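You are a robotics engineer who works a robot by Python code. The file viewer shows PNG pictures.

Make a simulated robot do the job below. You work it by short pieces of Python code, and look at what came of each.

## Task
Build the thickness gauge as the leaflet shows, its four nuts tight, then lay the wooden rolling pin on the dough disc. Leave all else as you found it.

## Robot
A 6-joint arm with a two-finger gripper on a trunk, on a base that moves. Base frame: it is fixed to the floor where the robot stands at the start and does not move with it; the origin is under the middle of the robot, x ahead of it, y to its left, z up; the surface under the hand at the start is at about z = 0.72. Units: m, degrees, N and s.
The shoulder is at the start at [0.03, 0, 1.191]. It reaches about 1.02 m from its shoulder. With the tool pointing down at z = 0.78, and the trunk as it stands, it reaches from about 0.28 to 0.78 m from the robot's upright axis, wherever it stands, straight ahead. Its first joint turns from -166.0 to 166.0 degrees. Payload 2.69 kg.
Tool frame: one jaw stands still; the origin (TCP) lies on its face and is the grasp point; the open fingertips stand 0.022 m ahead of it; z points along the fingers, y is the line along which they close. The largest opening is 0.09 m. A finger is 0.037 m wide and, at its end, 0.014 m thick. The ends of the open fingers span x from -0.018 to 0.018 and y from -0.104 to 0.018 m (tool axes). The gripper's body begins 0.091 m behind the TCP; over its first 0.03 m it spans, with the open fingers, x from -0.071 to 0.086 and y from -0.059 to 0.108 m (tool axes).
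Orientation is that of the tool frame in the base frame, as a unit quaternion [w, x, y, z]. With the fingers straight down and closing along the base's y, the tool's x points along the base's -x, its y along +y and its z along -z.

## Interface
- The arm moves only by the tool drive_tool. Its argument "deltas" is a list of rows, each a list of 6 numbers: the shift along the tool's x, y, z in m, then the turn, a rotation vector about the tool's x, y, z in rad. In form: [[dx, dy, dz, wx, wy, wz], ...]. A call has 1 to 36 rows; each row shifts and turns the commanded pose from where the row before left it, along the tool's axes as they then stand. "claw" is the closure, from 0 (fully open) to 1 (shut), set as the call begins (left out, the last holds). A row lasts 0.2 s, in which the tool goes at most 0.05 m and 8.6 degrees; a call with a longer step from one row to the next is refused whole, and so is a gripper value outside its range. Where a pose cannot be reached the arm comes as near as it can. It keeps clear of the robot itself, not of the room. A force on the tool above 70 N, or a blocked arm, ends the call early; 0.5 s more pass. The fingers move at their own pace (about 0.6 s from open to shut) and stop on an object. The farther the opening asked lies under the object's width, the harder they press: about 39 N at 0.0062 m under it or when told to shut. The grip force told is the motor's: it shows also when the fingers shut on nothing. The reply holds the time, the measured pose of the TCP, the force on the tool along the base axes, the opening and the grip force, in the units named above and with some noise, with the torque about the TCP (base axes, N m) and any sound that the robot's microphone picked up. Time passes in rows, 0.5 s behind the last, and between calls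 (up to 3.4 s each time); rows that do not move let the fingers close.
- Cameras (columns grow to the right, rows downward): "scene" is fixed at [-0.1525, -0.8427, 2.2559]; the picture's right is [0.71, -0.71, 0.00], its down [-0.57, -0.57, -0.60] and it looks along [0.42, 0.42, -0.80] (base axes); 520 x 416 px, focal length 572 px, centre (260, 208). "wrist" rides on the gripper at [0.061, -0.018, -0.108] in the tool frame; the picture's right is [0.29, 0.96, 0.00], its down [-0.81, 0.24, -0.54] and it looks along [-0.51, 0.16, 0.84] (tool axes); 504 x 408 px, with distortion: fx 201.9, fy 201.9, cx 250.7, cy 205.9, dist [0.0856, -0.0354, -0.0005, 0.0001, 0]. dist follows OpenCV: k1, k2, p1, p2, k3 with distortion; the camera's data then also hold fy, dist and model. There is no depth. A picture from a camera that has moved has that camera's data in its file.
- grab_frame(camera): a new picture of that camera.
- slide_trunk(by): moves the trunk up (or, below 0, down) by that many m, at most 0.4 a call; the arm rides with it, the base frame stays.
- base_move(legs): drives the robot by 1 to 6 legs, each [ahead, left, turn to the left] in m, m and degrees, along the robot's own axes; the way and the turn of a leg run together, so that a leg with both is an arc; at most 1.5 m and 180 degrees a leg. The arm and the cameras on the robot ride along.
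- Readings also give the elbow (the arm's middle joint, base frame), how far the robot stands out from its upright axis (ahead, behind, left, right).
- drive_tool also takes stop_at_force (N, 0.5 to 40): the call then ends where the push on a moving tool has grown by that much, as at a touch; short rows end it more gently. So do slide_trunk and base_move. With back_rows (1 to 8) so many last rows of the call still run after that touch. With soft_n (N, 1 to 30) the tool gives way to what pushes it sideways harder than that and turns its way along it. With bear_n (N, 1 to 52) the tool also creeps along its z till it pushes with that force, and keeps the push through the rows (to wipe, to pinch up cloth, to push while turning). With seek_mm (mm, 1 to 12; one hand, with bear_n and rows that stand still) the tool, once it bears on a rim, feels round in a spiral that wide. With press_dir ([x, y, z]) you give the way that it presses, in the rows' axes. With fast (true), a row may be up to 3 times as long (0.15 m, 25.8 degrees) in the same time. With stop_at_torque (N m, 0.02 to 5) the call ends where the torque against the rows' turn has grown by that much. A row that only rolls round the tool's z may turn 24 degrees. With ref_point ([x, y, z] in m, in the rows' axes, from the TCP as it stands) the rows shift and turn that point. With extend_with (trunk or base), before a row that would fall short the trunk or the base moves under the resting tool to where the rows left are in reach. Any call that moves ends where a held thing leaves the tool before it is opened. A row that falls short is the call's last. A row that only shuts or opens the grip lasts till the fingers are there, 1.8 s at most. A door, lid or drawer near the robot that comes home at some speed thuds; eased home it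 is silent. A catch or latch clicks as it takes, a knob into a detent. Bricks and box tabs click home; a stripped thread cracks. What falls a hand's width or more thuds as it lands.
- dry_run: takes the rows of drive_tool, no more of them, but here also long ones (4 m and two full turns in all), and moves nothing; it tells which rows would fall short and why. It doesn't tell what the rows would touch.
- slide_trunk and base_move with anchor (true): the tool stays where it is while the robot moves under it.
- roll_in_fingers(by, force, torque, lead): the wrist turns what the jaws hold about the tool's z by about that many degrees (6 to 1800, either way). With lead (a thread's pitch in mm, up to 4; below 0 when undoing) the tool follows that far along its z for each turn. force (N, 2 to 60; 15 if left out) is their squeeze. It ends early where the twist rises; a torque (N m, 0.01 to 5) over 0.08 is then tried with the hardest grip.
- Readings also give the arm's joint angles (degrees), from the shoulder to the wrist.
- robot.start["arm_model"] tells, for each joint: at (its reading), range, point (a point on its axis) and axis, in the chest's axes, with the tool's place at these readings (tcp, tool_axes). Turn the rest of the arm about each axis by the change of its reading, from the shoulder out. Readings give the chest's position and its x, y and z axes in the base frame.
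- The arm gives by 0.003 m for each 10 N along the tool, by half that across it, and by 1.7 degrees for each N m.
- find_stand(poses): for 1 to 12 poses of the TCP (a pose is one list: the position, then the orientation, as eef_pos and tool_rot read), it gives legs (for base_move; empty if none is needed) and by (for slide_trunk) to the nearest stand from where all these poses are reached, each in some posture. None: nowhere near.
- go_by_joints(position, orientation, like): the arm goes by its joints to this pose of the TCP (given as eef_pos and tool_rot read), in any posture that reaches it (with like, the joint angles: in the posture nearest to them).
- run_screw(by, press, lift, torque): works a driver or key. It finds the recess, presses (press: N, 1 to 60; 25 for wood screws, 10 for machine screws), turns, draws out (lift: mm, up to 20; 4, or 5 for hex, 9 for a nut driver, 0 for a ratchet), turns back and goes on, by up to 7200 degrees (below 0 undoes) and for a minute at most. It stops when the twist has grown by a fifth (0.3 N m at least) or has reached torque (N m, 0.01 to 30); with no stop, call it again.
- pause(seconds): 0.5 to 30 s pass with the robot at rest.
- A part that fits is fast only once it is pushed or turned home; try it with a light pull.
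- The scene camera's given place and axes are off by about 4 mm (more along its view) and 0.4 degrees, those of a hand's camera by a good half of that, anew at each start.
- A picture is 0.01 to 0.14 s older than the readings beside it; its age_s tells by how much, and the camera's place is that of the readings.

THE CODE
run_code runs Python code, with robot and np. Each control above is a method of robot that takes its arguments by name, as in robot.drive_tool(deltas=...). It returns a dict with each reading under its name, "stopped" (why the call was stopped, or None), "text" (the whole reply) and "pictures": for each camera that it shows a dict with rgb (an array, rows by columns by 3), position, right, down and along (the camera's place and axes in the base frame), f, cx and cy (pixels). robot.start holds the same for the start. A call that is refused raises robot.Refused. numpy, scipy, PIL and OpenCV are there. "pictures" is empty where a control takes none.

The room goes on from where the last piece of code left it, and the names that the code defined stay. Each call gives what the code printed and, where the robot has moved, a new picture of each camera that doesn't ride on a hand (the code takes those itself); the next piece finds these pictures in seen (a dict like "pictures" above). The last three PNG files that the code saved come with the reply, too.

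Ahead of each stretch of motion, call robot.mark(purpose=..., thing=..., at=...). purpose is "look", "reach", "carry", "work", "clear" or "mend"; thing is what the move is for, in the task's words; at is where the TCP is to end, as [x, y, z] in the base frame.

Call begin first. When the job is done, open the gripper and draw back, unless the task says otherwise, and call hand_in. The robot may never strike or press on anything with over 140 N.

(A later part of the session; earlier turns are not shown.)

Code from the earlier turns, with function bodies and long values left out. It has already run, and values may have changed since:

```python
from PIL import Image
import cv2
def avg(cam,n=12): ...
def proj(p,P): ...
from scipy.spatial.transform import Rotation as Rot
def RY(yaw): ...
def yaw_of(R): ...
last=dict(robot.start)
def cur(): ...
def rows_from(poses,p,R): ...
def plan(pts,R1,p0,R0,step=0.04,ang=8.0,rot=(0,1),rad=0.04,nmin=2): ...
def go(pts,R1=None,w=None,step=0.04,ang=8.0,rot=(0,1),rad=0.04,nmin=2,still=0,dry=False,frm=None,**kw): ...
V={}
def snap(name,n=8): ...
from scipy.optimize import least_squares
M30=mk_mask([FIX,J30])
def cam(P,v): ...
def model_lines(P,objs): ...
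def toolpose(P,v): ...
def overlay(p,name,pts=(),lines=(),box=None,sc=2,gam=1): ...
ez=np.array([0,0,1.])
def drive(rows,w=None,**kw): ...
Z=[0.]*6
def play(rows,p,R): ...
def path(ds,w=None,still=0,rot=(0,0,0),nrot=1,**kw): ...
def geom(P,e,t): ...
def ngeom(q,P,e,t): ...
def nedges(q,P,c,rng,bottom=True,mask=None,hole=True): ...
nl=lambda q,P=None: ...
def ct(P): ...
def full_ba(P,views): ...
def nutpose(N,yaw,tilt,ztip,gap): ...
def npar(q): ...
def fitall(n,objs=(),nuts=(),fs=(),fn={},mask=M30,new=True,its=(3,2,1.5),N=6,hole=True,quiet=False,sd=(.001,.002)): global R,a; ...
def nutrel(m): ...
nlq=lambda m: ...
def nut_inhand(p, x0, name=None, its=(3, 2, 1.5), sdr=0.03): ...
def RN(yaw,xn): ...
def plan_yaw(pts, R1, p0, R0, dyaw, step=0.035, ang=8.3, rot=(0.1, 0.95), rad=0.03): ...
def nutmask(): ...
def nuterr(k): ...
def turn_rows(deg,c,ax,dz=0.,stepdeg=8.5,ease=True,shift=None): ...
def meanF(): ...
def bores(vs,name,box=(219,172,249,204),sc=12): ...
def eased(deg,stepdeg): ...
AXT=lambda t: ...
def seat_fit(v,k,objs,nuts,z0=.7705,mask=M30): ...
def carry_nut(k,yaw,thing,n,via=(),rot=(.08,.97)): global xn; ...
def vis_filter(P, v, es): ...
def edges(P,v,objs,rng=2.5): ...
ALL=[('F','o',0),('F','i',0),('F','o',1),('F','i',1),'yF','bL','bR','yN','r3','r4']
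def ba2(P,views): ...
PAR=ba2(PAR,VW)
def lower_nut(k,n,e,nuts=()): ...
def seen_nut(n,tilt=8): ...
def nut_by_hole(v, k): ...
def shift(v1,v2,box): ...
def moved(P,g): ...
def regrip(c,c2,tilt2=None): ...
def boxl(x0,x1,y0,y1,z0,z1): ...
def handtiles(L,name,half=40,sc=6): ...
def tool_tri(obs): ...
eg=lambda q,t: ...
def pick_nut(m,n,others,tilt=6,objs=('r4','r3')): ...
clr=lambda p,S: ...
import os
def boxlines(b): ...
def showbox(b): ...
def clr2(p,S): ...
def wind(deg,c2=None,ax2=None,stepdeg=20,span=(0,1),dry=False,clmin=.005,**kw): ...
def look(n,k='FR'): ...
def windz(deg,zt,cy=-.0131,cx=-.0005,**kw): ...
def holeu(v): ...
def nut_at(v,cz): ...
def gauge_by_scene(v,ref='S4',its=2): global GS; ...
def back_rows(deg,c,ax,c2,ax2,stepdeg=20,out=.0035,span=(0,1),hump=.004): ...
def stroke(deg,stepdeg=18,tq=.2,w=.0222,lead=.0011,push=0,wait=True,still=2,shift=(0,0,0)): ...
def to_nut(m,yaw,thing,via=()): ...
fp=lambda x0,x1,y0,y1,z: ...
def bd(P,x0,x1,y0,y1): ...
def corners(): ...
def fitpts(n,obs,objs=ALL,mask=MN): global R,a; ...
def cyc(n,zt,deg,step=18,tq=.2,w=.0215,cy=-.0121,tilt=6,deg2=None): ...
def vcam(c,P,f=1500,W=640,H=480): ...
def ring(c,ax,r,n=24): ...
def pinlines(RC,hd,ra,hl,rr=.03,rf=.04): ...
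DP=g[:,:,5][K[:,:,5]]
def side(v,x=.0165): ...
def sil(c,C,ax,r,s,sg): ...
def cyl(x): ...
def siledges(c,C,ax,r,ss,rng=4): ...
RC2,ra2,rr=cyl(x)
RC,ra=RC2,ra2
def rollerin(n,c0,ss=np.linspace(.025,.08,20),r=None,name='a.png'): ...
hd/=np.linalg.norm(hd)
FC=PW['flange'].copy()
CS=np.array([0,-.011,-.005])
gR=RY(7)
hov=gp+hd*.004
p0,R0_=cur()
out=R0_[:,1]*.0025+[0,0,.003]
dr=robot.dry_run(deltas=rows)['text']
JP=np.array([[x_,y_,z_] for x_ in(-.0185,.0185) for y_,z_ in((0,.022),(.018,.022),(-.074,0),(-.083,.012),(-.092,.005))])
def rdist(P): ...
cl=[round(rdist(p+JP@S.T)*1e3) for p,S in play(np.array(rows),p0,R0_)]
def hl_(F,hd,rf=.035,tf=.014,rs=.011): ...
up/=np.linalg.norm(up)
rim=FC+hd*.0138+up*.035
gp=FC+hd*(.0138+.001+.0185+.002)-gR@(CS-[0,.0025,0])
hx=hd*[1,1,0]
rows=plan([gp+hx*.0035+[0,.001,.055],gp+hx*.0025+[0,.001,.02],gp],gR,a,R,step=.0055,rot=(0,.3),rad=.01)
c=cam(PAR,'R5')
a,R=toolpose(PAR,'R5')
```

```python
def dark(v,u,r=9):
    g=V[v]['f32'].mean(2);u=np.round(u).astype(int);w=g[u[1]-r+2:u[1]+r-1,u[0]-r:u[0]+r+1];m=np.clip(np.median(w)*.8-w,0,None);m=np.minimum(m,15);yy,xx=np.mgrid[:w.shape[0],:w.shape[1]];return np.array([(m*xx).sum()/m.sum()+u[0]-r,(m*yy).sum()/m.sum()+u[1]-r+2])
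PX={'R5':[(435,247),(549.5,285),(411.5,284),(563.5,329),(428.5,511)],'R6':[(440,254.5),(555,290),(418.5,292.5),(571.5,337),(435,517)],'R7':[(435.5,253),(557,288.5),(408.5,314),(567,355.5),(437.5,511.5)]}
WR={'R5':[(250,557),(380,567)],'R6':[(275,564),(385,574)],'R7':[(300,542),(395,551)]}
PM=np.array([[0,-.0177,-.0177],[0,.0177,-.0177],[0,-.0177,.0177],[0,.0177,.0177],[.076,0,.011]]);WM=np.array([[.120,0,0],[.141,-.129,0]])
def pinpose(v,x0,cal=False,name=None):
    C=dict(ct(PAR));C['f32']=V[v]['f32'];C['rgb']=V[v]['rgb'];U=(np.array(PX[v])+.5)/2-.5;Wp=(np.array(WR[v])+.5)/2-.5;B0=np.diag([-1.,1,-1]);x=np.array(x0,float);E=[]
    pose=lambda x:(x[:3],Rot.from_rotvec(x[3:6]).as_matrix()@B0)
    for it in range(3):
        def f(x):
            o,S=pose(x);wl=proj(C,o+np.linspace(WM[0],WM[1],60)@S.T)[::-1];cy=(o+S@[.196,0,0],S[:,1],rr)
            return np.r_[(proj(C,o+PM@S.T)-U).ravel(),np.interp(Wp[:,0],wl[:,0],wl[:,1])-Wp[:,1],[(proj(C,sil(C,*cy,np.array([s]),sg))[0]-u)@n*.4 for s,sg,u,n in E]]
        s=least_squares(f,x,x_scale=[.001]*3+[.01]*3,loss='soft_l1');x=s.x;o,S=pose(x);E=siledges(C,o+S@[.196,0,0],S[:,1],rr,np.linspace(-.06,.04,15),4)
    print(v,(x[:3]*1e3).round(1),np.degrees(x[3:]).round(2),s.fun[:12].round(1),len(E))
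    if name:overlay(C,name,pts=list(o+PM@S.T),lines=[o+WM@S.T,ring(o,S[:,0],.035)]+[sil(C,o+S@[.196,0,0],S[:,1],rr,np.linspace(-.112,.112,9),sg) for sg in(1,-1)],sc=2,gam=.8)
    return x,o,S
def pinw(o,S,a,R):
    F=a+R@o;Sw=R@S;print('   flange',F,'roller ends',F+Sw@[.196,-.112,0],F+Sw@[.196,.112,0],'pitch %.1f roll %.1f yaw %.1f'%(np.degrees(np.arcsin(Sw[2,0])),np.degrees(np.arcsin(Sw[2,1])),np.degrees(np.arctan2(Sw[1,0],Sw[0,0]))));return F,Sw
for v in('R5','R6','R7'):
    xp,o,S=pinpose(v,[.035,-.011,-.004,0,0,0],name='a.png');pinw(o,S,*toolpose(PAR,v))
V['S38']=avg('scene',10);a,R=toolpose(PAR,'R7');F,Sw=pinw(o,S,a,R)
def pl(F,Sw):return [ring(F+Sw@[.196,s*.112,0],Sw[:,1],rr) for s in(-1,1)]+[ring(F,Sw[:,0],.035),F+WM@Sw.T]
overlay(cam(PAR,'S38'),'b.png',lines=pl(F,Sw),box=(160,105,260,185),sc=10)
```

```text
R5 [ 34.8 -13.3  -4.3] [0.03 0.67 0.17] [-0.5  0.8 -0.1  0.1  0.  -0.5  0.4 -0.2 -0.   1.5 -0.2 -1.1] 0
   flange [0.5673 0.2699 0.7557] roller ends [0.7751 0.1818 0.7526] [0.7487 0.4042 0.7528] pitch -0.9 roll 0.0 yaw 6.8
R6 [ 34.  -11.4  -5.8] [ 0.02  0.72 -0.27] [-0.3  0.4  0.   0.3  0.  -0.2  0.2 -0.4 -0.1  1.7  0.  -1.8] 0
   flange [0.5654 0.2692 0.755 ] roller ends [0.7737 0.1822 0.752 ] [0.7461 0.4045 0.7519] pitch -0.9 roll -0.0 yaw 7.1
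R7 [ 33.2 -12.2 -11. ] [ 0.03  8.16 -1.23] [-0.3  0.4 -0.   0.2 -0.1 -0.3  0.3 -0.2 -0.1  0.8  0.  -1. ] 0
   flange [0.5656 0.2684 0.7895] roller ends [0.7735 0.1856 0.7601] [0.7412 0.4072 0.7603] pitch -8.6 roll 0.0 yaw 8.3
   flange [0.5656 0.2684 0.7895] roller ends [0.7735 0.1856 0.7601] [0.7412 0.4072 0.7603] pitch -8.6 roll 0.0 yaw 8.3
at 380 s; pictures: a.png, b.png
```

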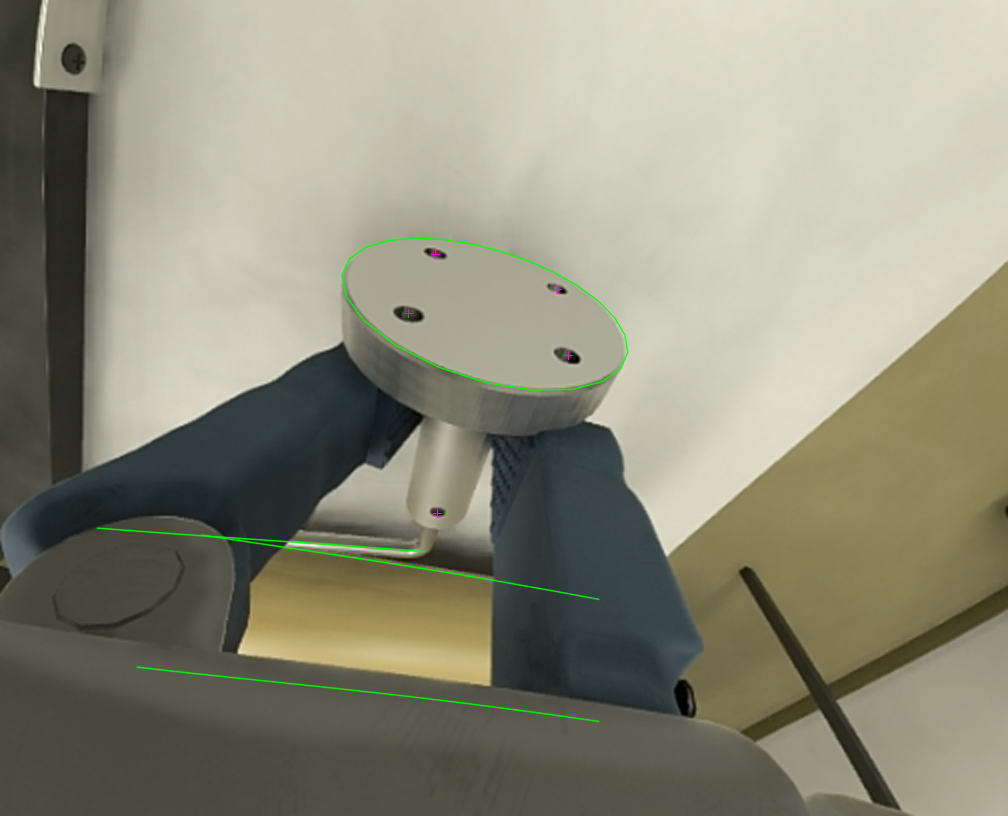

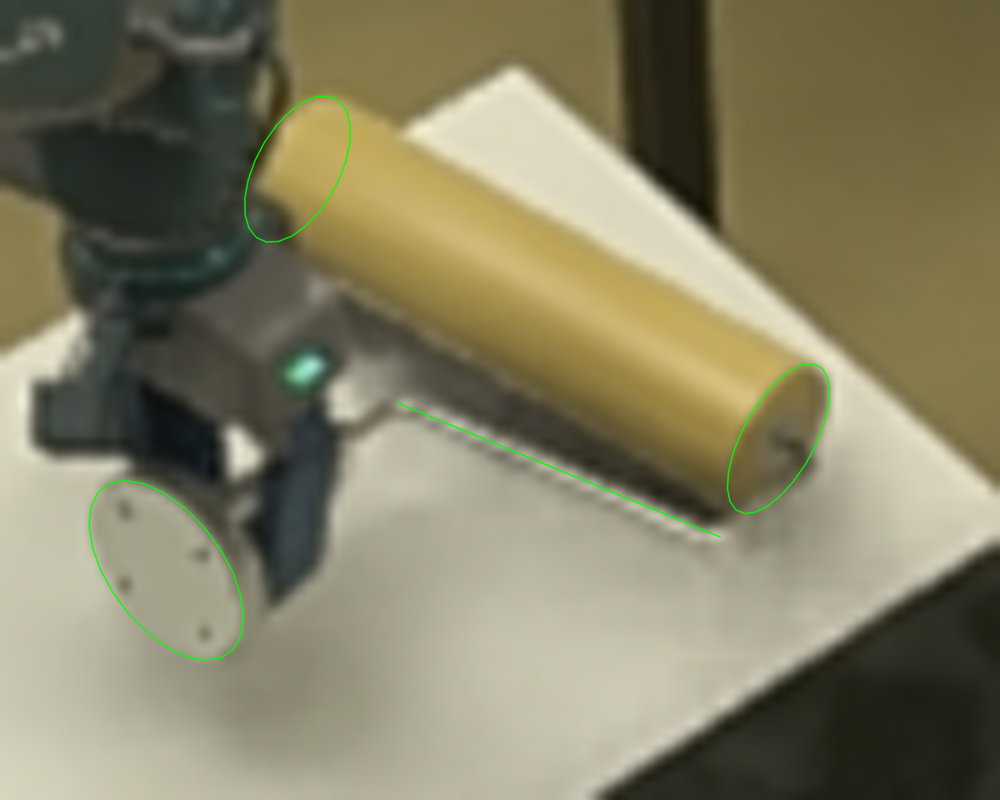

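```python
def pinR(yaw,pitch):return Rot.from_euler('ZY',[yaw,-pitch],degrees=True).as_matrix()
Dc=np.array([.537,-.1315,.7535]);ST_=pinR(7,-2.2);uT=pinR(7,0)[:,0];vT=ST_[:,1];dd=.037
q_=DP-Dc;ch=(q_@vT)[abs(q_@uT-dd)<.001];print('chord',ch.min(),ch.max(),'dough reaches',(q_@uT).max())
RT_=Dc+uT*dd+vT*.000+ez*rr;FT=RT_-ST_@[.196,0,0];yn=np.array([PAR['yNx'],PAR['yNy'],0]);ny=np.array([np.sin(PAR['yNa']),-np.cos(PAR['yNa']),0])
print(RT_,FT,'flange foot across strip',[(FT+ST_@[u,0,-.035]-yn)@ny for u in(0,.014)],(FT+ST_@[.014,0,-.035])[2])
tR=ST_@S.T;tp=FT-tR@o;print(tp,tR[:,2],yaw_of(tR))
a,R=toolpose(PAR,'R7');hov=tp+[0,0,.05];mid=a+(hov-a)*.3;mid[2]=hov[2]
rows=plan([np.r_[a[:2],hov[2]],mid],tR,a,R,step=.018,ang=2,rot=(0,.6),rad=.03);dr=robot.dry_run(deltas=rows)['text'];print(len(rows),dr,robot.dry_run(deltas=rows_from([(mid,tR),(hov,tR),(tp,tR)],a,R))['text']);assert'every row'in dr
print([((p+S_@(o+S@[.196,-.112,0]))-[0,0,rr]).round(3).tolist() for p,S_ in play(np.array(rows),a,R)])
drive(rows+[Z,Z]);snap('R8',4)
def track(v,prev):
    g0=V[prev]['f32'].mean(2).astype(np.float32);g1=V[v]['f32'].mean(2).astype(np.float32)
    PX[v]=[tuple((dark(v,(np.array(u)+.5)/2-.5,r)-dark(prev,(np.array(u)+.5)/2-.5,r))*2+u) for u,r in zip(PX[prev],(8,8,11,11,6))];print(np.round(np.array(PX[v])-PX[prev],1).tolist());WR[v]=WR[prev]
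track('R8','R7');overlay(V['R8'],'a.png',sc=2,gam=.8)
```

```text
chord -0.0634262009808438 0.06457706977208653 dough reaches 0.06224332559929074
[ 0.5737 -0.127   0.7829] [ 0.3793 -0.1509  0.7904] flange foot across strip [np.float64(-0.0200294941374762), np.float64(-0.006315284477339205)] 0.7548655131460538
[ 0.4121 -0.1353  0.7829] [ 0.1031  0.0117 -0.9946] 5.770020477013725
12 every row is in reach every row is in reach
[[0.773, 0.185, 0.739], [0.773, 0.185, 0.755], [0.773, 0.183, 0.775], [0.768, 0.172, 0.791], [0.761, 0.156, 0.798], [0.754, 0.139, 0.801], [0.746, 0.123, 0.803], [0.739, 0.107, 0.804], [0.732, 0.091, 0.804], [0.725, 0.075, 0.804], [0.72, 0.062, 0.804], [0.717, 0.056, 0.804]]
t 382.7 pos [0.5423, 0.1619, 0.8346] yaw 5.50 zax [0.1053 0.0151] F [-0.8, 0.3, -7.7] T [0.0, 0.74, 0.01] w 0.0184 39.2 stop None
    ['mean force: [-0.07, -0.01, -7.59]', "joints allow a turn about the tool's z of: [160.0, -180.0]"]
[[-2.2, -0.3], [-0.1, -0.1], [-0.0, 3.6], [-0.7, 1.6], [0.7, -0.2]]
at 383 s; pictures: scene, a.png
```

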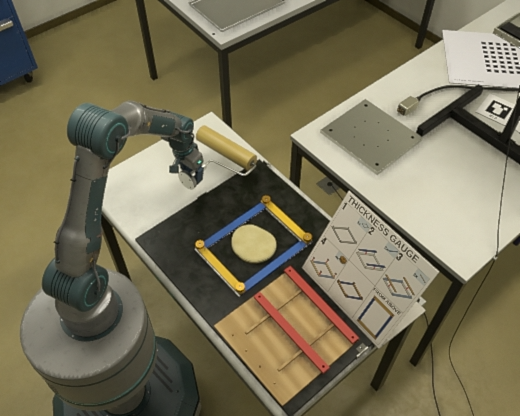

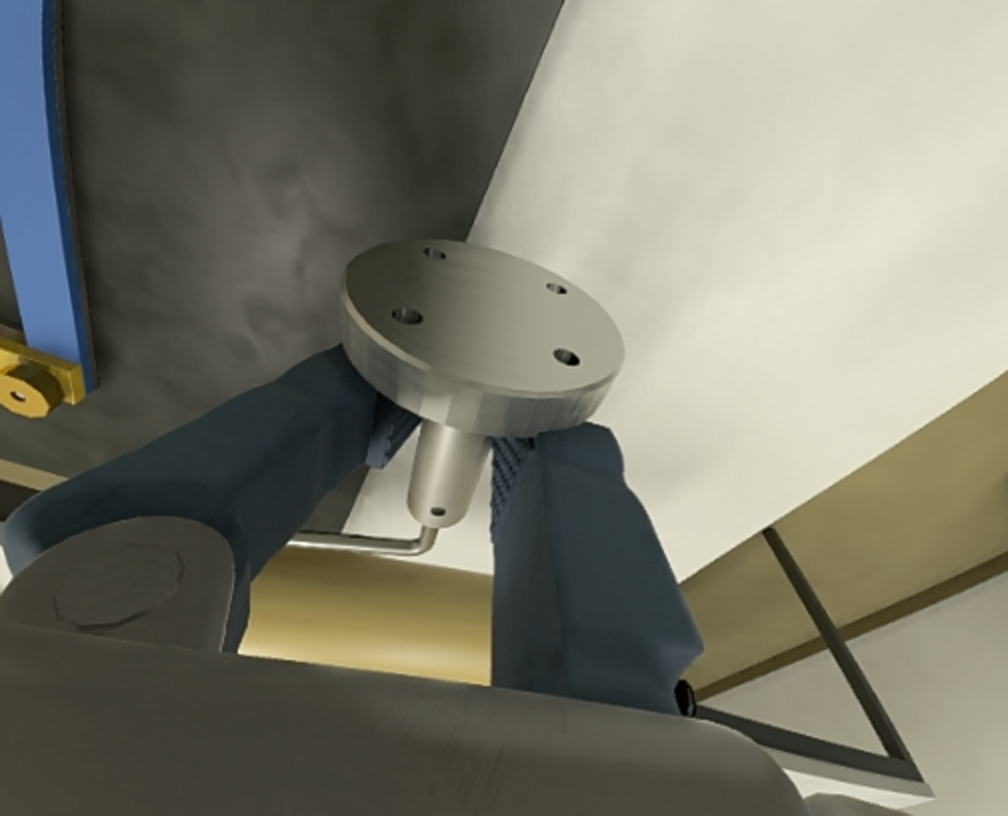

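```python
PX['R8']=[(434.5,253.5),(556.5,288.5),(407,316),(566.5,357),(438,511)];WR['R8']=[(300,540.5),(395,549)]
xp,o,S=pinpose('R8',xp);a,R=toolpose(PAR,'R8');pinw(o,S,a,R)
tR=pinR(7,-1.8)@S.T;tp=FT-tR@o
rows=plan([tp+[0,0,.052],tp+[0,0,.012]],tR,a,R,step=.02,ang=2,rot=(0,.6),rad=.025);dr=robot.dry_run(deltas=rows)['text'];print(len(rows),dr);assert'every row'in dr
drive(rows+[Z,Z]);snap('R9',8);V['S39']=avg('scene',10);a,R=toolpose(PAR,'R9');F,Sw=pinw(o,S,a,R)
overlay(cam(PAR,'R9'),'a.png',lines=model_lines(PAR,['yN'])+pl(F,Sw),pts=list(F+PM@Sw.T),sc=2,gam=.8)
overlay(cam(PAR,'S39'),'b.png',lines=pl(F,Sw),box=(180,175,325,305),sc=7)
```

```text
R8 [ 33.1 -12.3 -11.4] [ 0.09  8.75 -1.45] [-0.2  0.3  0.   0.2 -0.  -0.2  0.2 -0.2 -0.1  0.7  0.  -0.8] 0
   flange [0.509  0.145  0.8416] roller ends [0.7169 0.0574 0.8328] [0.6899 0.2798 0.8326] pitch -2.6 roll -0.1 yaw 6.9
20 every row is in reach
t 387.8 pos [0.4141, -0.1375, 0.794] yaw 5.61 zax [0.1172 0.0158] F [0.0, -0.2, -8.1] T [0.01, 0.76, 0.01] w 0.0184 39.2 stop None
    ['mean force: [0.05, 0.23, -7.41]', "joints allow a turn about the tool's z of: [210.0, -130.0]"]
   flange [ 0.382  -0.1544  0.7999] roller ends [ 0.5902 -0.2414  0.7933] [ 0.5626 -0.0191  0.7936] pitch -1.9 roll 0.1 yaw 7.1
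at 388 s; pictures: scene, a.png, b.png
```

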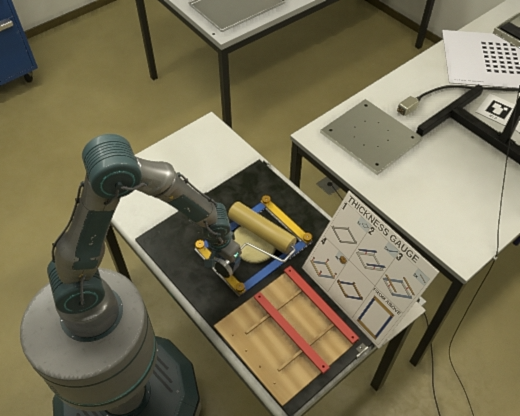

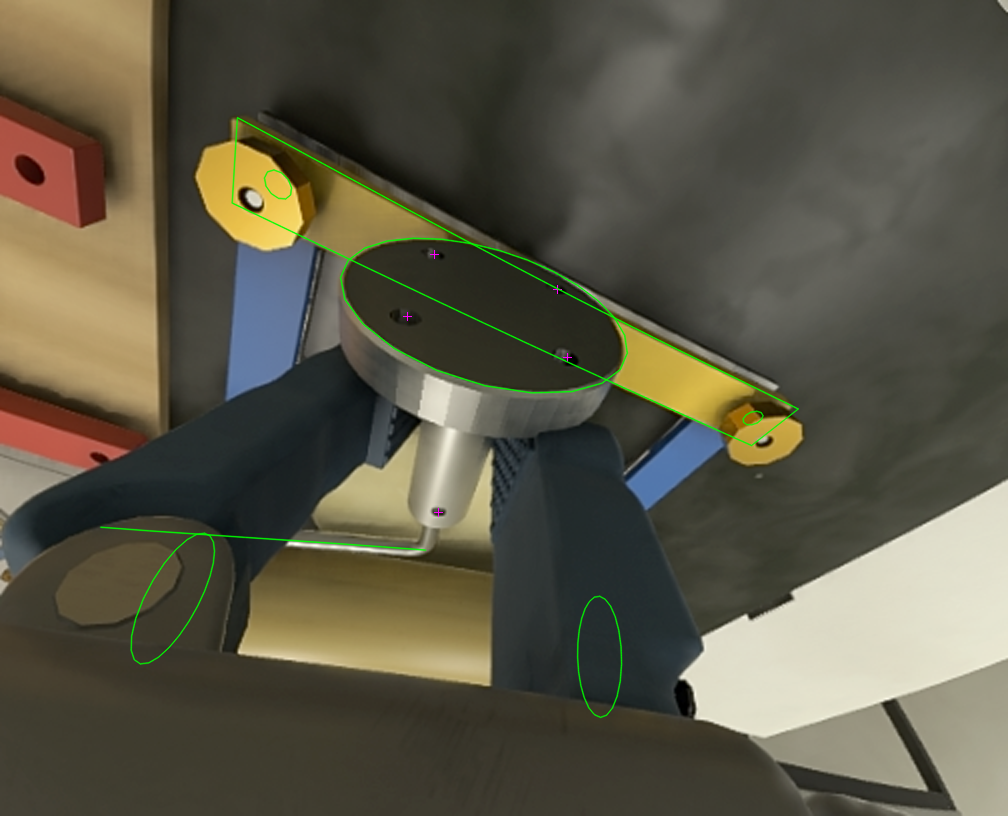

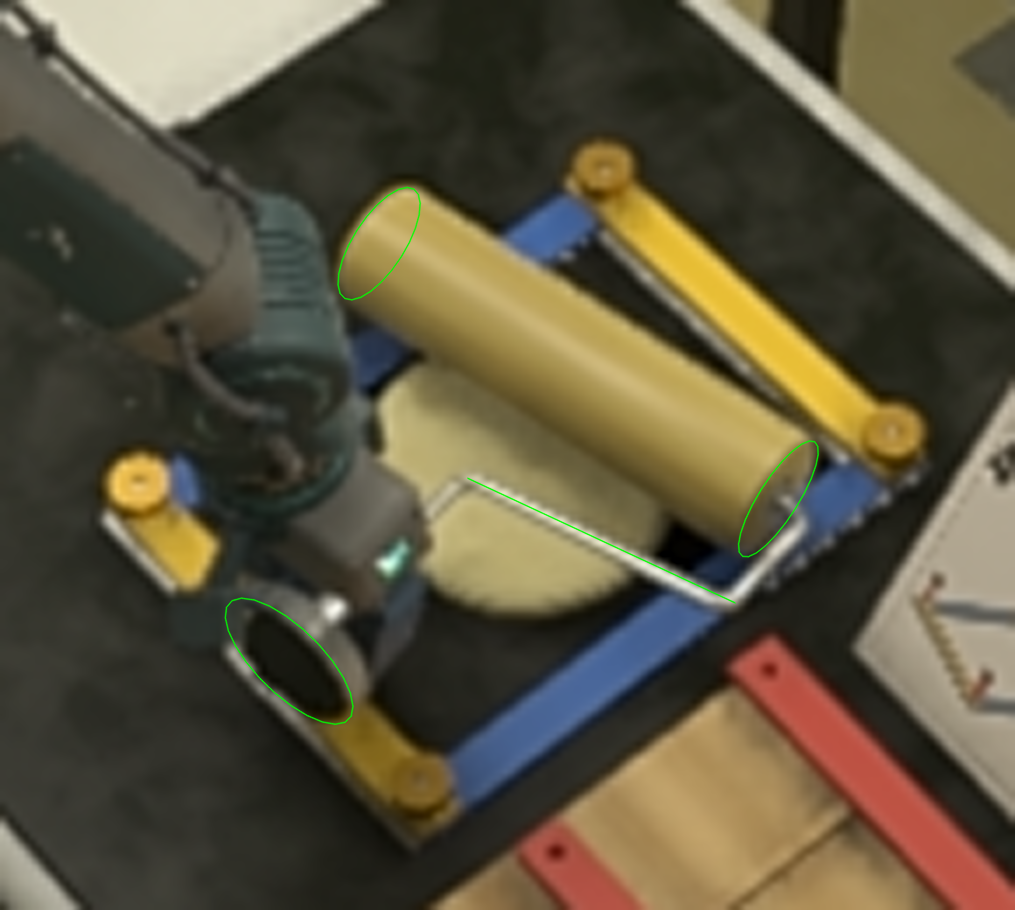

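```python
zs=np.r_[.0025,.005,np.arange(.007,.0185,.0012)]
path([[-.0015*min(1,z/.005),.002*min(1,z/.005),-z] for z in zs],still=2,stop_at_force=7.5)
snap('R10',8);V['S40']=avg('scene',10);a,R=toolpose(PAR,'R10');F,Sw=pinw(o,S,a,R);print([(F+Sw@[u,0,-.035]-yn)@ny for u in(0,.014)])
overlay(cam(PAR,'R10'),'a.png',lines=model_lines(PAR,['yN'])+pl(F,Sw),pts=list(F+PM@Sw.T),sc=2,gam=.8)
overlay(cam(PAR,'S40'),'b.png',lines=pl(F,Sw),box=(180,175,325,305),sc=7)
```

```text
t 390.0 pos [0.4132, -0.1337, 0.7851] yaw 5.73 zax [0.1231 0.0162] F [0.4, -0.2, -4.1] T [0.0, 0.55, -0.02] w 0.0184 39.4 stop stopped in row 8: the force on the tool changed by as much as was asked; the commanded pose now lies on the row's line, as far along as the tool got
    ["joints allow a turn about the tool's z of: [210.0, -130.0]", "stopped in row 8: the force on the tool changed by as much as was asked; the commanded pose now lies on the row's line, as far along as the tool got"]
   flange [ 0.3802 -0.15    0.7908] roller ends [ 0.5885 -0.2368  0.7852] [ 0.5607 -0.0146  0.786 ] pitch -1.5 roll 0.2 yaw 7.1
[np.float64(-0.0188685497984724), np.float64(-0.005155019464026701)]
at 390 s; pictures: scene, a.png, b.png
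```

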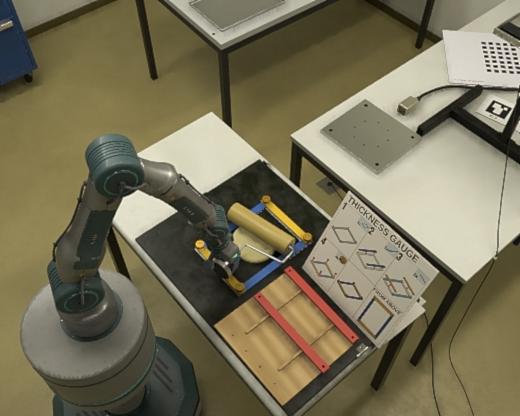

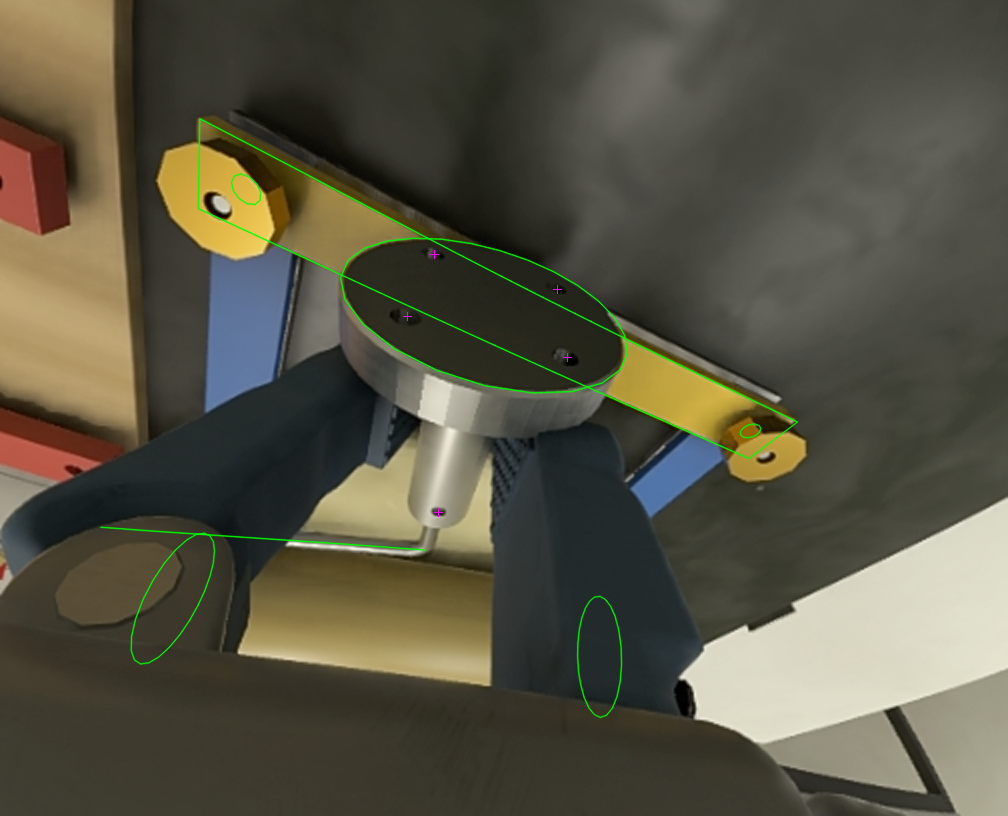

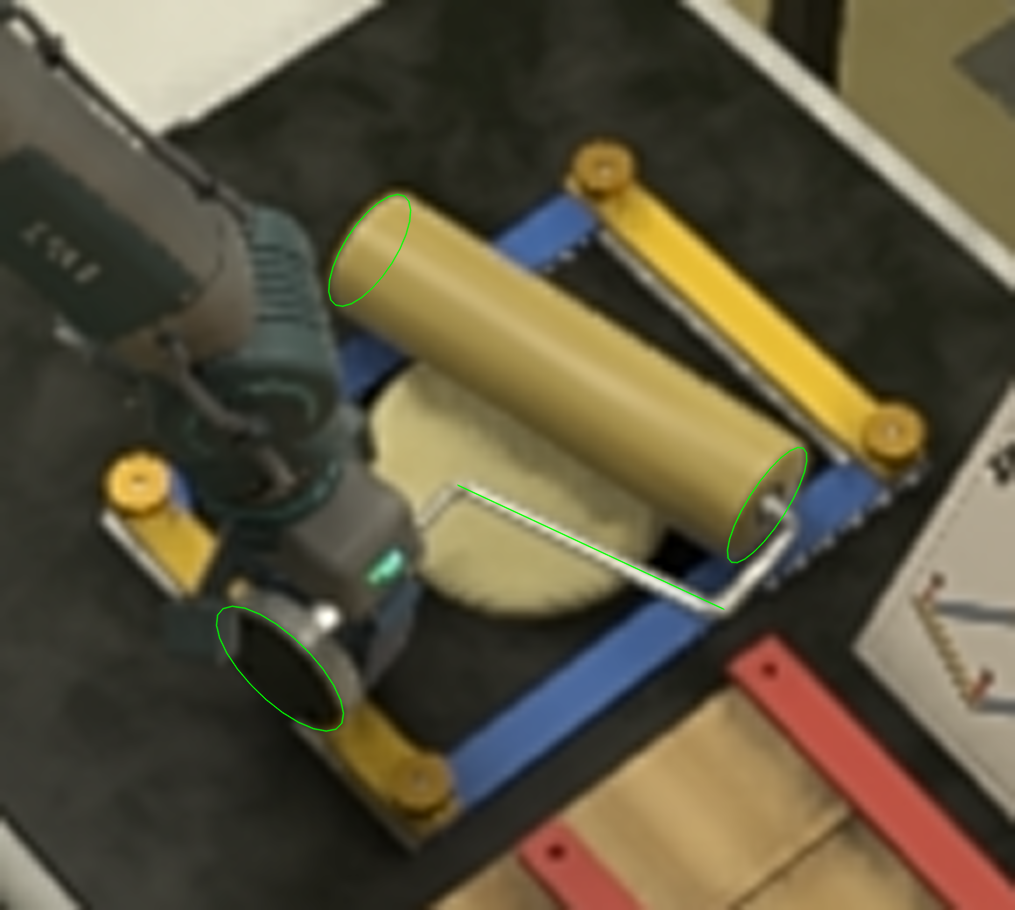

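```python
path([[0,0,-.0006],[0,0,-.0012]],rot=Sw[:,1]*1.0,nrot=2,still=2)
assert meanF()[2]>-2.5
robot.mark(purpose='clear',thing='wooden rolling pin',at=[0.40,0.03,0.94])
sh=uT*.009+vT*.005
path([[0,0,0],sh*.6,sh+[0,0,.004],sh+[0,0,.02],sh+[0,0,.045],sh+[0,0,.07],sh+[0,0,.09]],w=.036)
snap('R11',8);V['S41']=avg('scene',10)
overlay(cam(PAR,'R11'),'a.png',lines=pl(F,Sw),sc=2,gam=.8)
overlay(cam(PAR,'S41'),'b.png',lines=pl(F,Sw),box=(180,175,325,305),sc=7)
```

```text
t 390.8 pos [0.4132, -0.1337, 0.7836] yaw 5.62 zax [0.1192 0.0139] F [1.3, 0.8, -3.2] T [0.07, 0.23, 0.03] w 0.0184 39.3 stop None
    ['mean force: [-0.15, -0.35, -3.12]', "joints allow a turn about the tool's z of: [200.0, -140.0]"]
Traceback (most recent call last):
  File "code171", line 2, in <module>
    assert meanF()[2]>-2.5
           ^^^^^^^^^^^^^^^
AssertionError
at 391 s; pictures: scene
```

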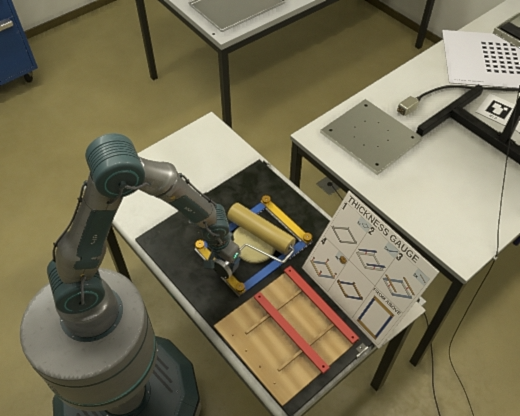

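```python
path([[0,0,-.0008],[0,0,-.0016]],still=2)
assert meanF()[2]>-1.8
robot.mark(purpose='clear',thing='wooden rolling pin',at=[0.40,0.03,0.94])
sh=uT*.009+vT*.005
path([[0,0,0],sh*.6+[0,0,.001],sh+[0,0,.005],sh+[0,0,.02],sh+[0,0,.045],sh+[0,0,.07],sh+[0,0,.09]],w=.036)
snap('R11',8);V['S41']=avg('scene',10)
overlay(cam(PAR,'R11'),'a.png',lines=pl(F,Sw),sc=2,gam=.8)
overlay(cam(PAR,'S41'),'b.png',lines=pl(F,Sw),box=(180,175,325,305),sc=7)
```

```text
t 391.7 pos [0.413, -0.1335, 0.7835] yaw 5.63 zax [0.1193 0.0119] F [2.8, -1.4, 0.5] T [0.0, 0.24, -0.03] w 0.0184 38.6 stop None
    ['mean force: [2.18, -1.39, 0.31]', "joints allow a turn about the tool's z of: [200.0, -140.0]"]
t 395.3 pos [0.4216, -0.1295, 0.8719] yaw 5.73 zax [0.0993 0.015 ] F [0.5, 0.1, 1.2] T [0.0, 0.0, -0.02] w 0.0363 0.1 stop None
    ["joints allow a turn about the tool's z of: [200.0, -140.0]"]
at 395 s; pictures: scene, a.png, b.png
```

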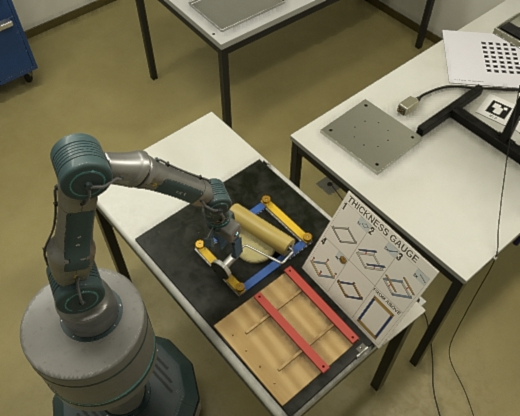

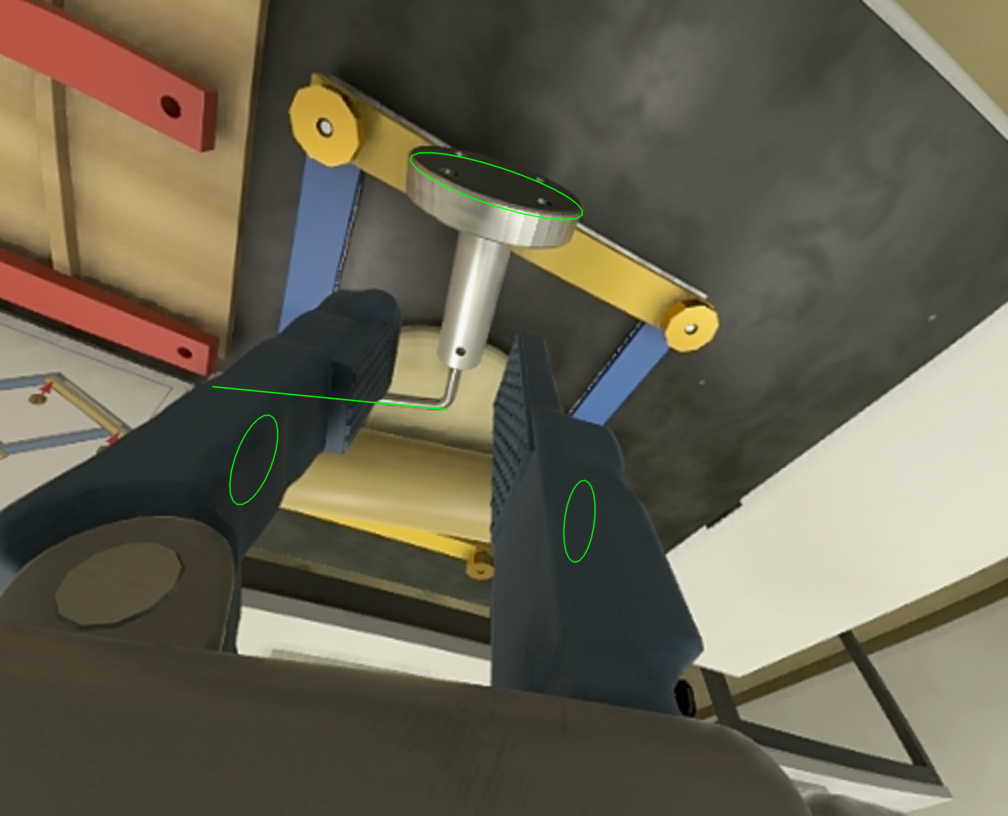

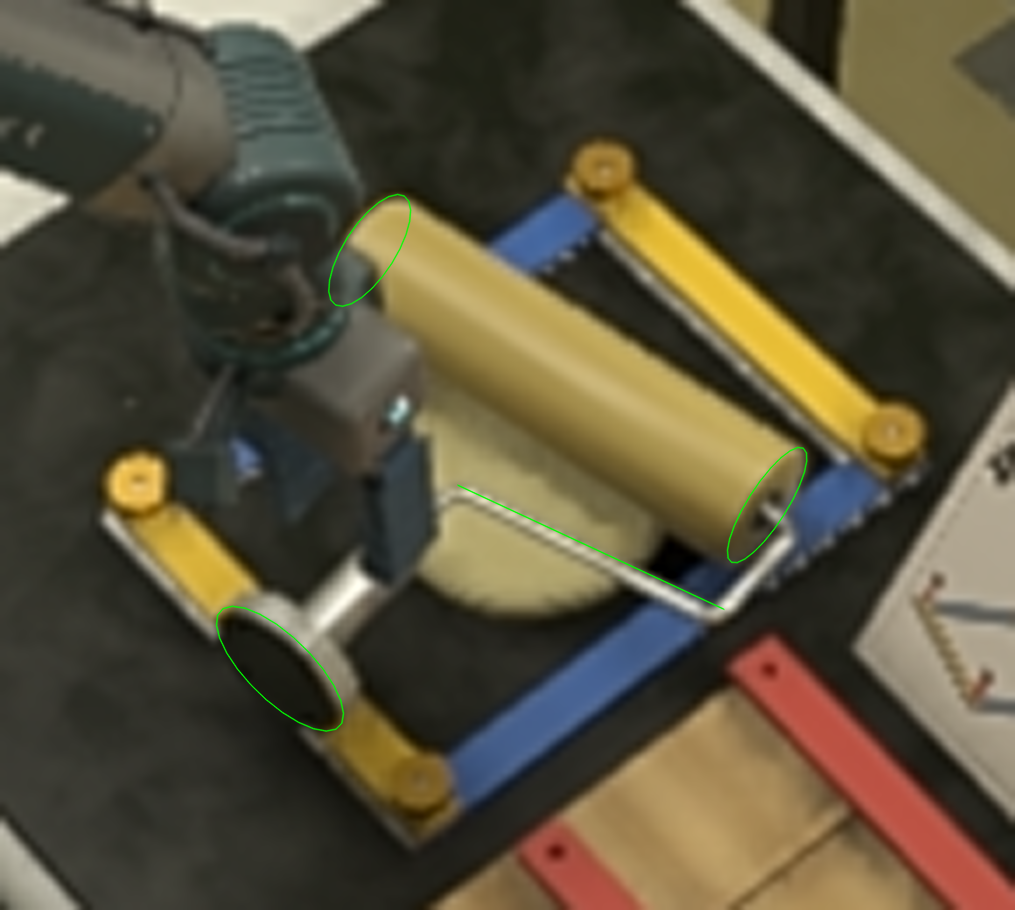

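```python
fitall('R11',ALL,mask=M30,new=False)
overlay(cam(PAR,'R11'),'a.png',box=(130,50,330,290),sc=5,gam=.7)
c1=cam(PAR,'R11');c2=cam(PAR,'S41')
ob=[((448,172),0+2),((544,202),3),((460,351),4)]
x=np.r_[F,np.radians([7.1,2.2,0])];ps_=lambda x:(x[:3],Rot.from_euler('ZYX',x[3:]).as_matrix());E_=[]
for it in range(3):
    F_,S_=ps_(x);E2=[e for e in siledges(c2,F_+S_@[.196,0,0],S_[:,1],rr,np.linspace(-.1,.09,30),3)];E1=siledges(c1,F_+S_@[.196,0,0],S_[:,1],rr,np.linspace(-.0,.04,8),3)
    def f(x):
        F_,S_=ps_(x);cy=(F_+S_@[.196,0,0],S_[:,1],rr);wl=proj(c1,F_+np.linspace(WM[0],WM[1],60)@S_.T)[::-1];Wp=(np.array([(388,399),(430,403.5)])+.5)/2-.5
        return np.r_[np.concatenate([proj(c1,F_+S_@PM[i])[0]-((np.array(u)+.5)/2-.5) for u,i in ob]),np.interp(Wp[:,0],wl[:,0],wl[:,1])-Wp[:,1]+.5,[(proj(c,sil(c,*cy,np.array([s]),sg))[0]-u)@n for c,E in((c1,E1),(c2,E2)) for s,sg,u,n in E]]
    s=least_squares(f,x,x_scale=[.001]*3+[.01]*3,loss='soft_l1');x=s.x;F_,S_=ps_(x);print(F_,np.degrees(x[3:]),len(E1),len(E2),np.median(abs(s.fun)),[F_+S_@[.196,k*.112,0] for k in(-1,0,1)])
print('foot',[(F_+S_@[u,0,-.035]-yn)@ny for u in(0,.014)],'roller/COM/box centre from dough centre',[np.linalg.norm((F_+S_@q-Dc)[:2]).round(4) for q in([.196,0,0],[.136,0,0],[.113,-.01,0])])
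out=[]
for v in('S40','S41'):overlay(cam(PAR,v),'t.png',box=(255,220,315,280),sc=13);out.append(np.array(Image.open('t.png')))
os.remove('t.png');Image.fromarray(np.hstack(out)).save('b.png')
```

```text
R11 285 res 0.20 tool [ 0.4228 -0.1281  0.8731] yaw 5.49 [0.0957 0.0139] minus reading [1.2 1.4 1.2]
[ 0.3795 -0.149   0.7853] [6.902  0.0968 0.6967] 0 34 0.21248532477068144 [array([ 0.5876, -0.2367,  0.7836]), array([ 0.5741, -0.1255,  0.785 ]), array([ 0.5607, -0.0143,  0.7863])]
[ 0.3796 -0.149   0.7851] [6.8718 0.0505 0.6618] 0 35 0.29152732273653537 [array([ 0.5876, -0.2368,  0.7837]), array([ 0.5742, -0.1256,  0.785 ]), array([ 0.5608, -0.0144,  0.7863])]
[ 0.3796 -0.149   0.7852] [6.874  0.0708 0.6072] 0 35 0.28604823882643804 [array([ 0.5876, -0.2368,  0.7838]), array([ 0.5742, -0.1256,  0.7849]), array([ 0.5608, -0.0144,  0.7861])]
foot [np.float64(-0.018719844911773822), np.float64(-0.004989483123482241)] roller/COM/box centre from dough centre [np.float64(0.0376), np.float64(0.0224), np.float64(0.0462)]
at 395 s; pictures: a.png, b.png
```

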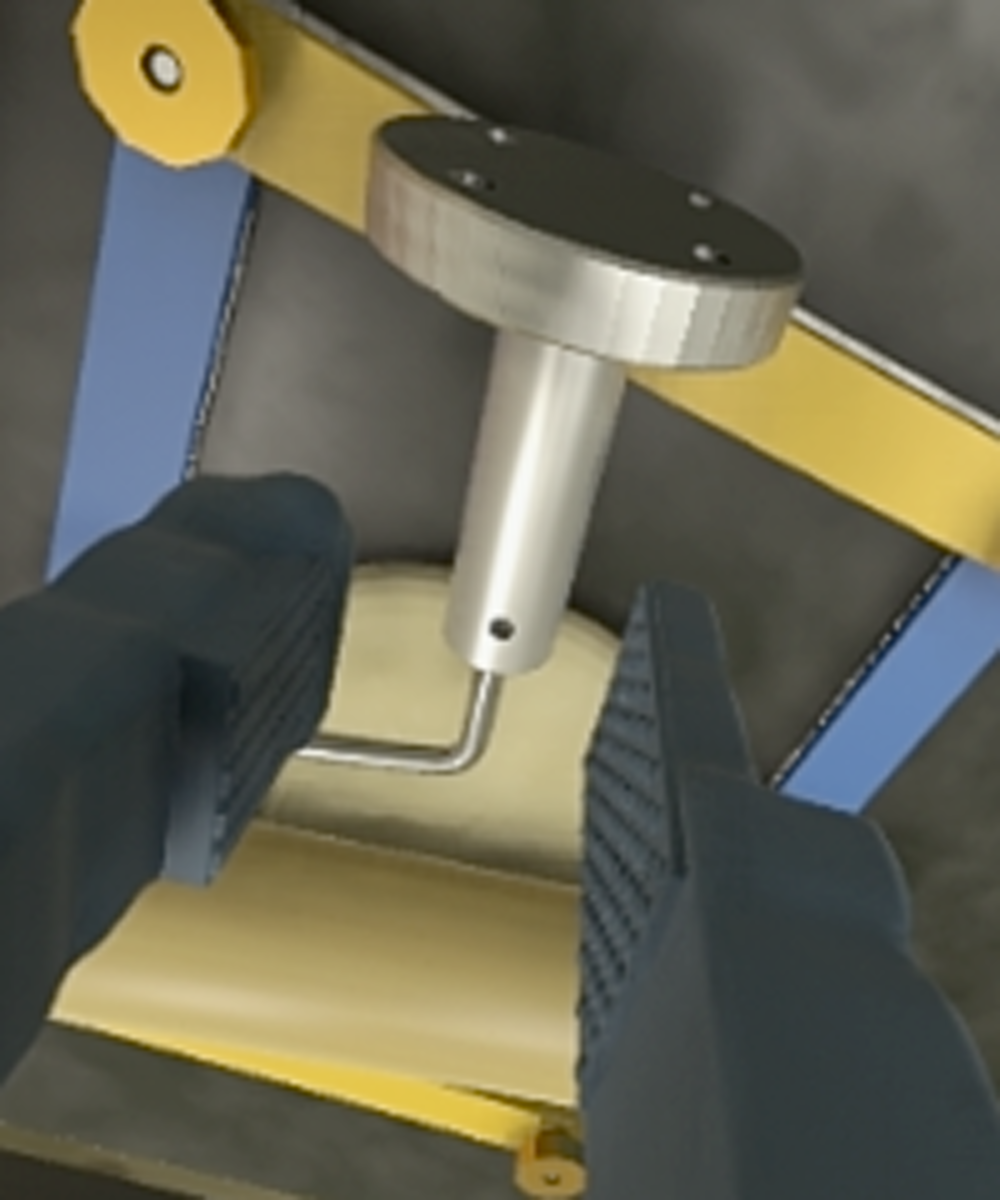

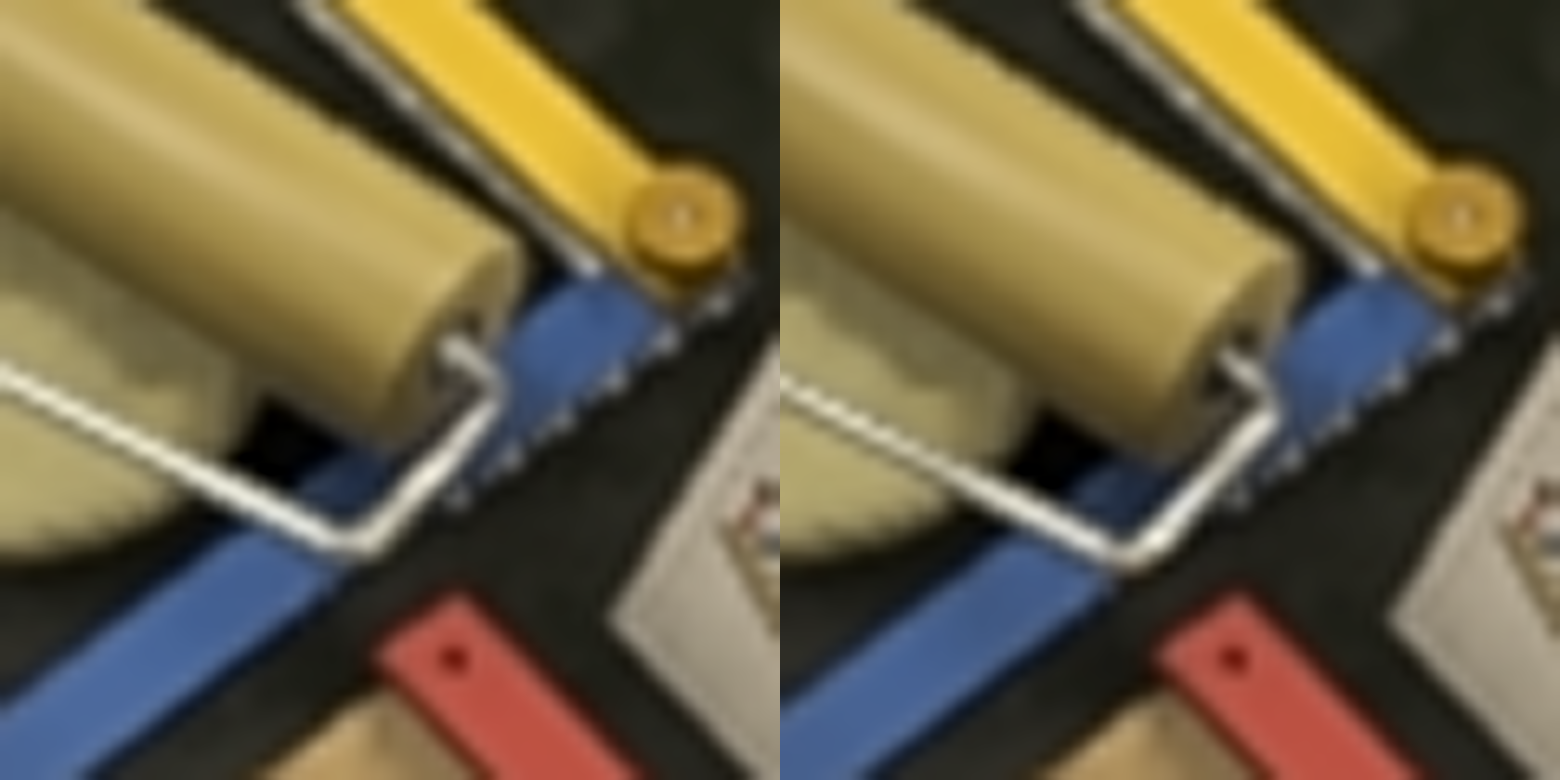

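```python
r=go([[.41,-.1,.92],[.39,.08,.95]],RY(0),dry=True);assert'every row'in r['text']
robot.mark(purpose='clear',thing='wooden rolling pin',at=[0.39,0.08,0.95])
go([[.41,-.1,.92],[.39,.08,.95]],RY(0),w=.09,still=2)
V['S42']=avg('scene',16)
out=[]
for v in('S','S42'):overlay(cam(PAR,v),'t.png',box=(150,150,445,416),sc=3);out.append(np.array(Image.open('t.png')))
os.remove('t.png');Image.fromarray(np.hstack(out)).save('a.png')
overlay(cam(PAR,'S42'),'b.png',lines=pl(F_,S_),box=(180,175,325,305),sc=7)
Hm=cv2.getPerspectiveTransform(np.float32([[348,191],[439,270],[376,346],[302,268]]),np.float32([[0,0],[1000,0],[1000,1000],[0,1000]]))
Image.fromarray(np.clip(cv2.warpPerspective((V['S42']['f32']+V['S37']['f32']+V['S']['f32'])/3,Hm,(1000,1000),flags=cv2.INTER_CUBIC)*1.3,0,255).astype(np.uint8)).save('c.png')
```

```text
8 every row is in reach
t 398.1 pos [0.3905, 0.0802, 0.9502] yaw 0.12 zax [ 0.008 -0.004] F [0.4, -0.8, 0.0] T [0.0, 0.02, 0.0] w 0.0897 0.1 stop None
    ['mean force: [0.24, 0.21, 0.06]', "joints allow a turn about the tool's z of: [160.0, -180.0]"]
at 398 s; pictures: scene, a.png, b.png, c.png
```

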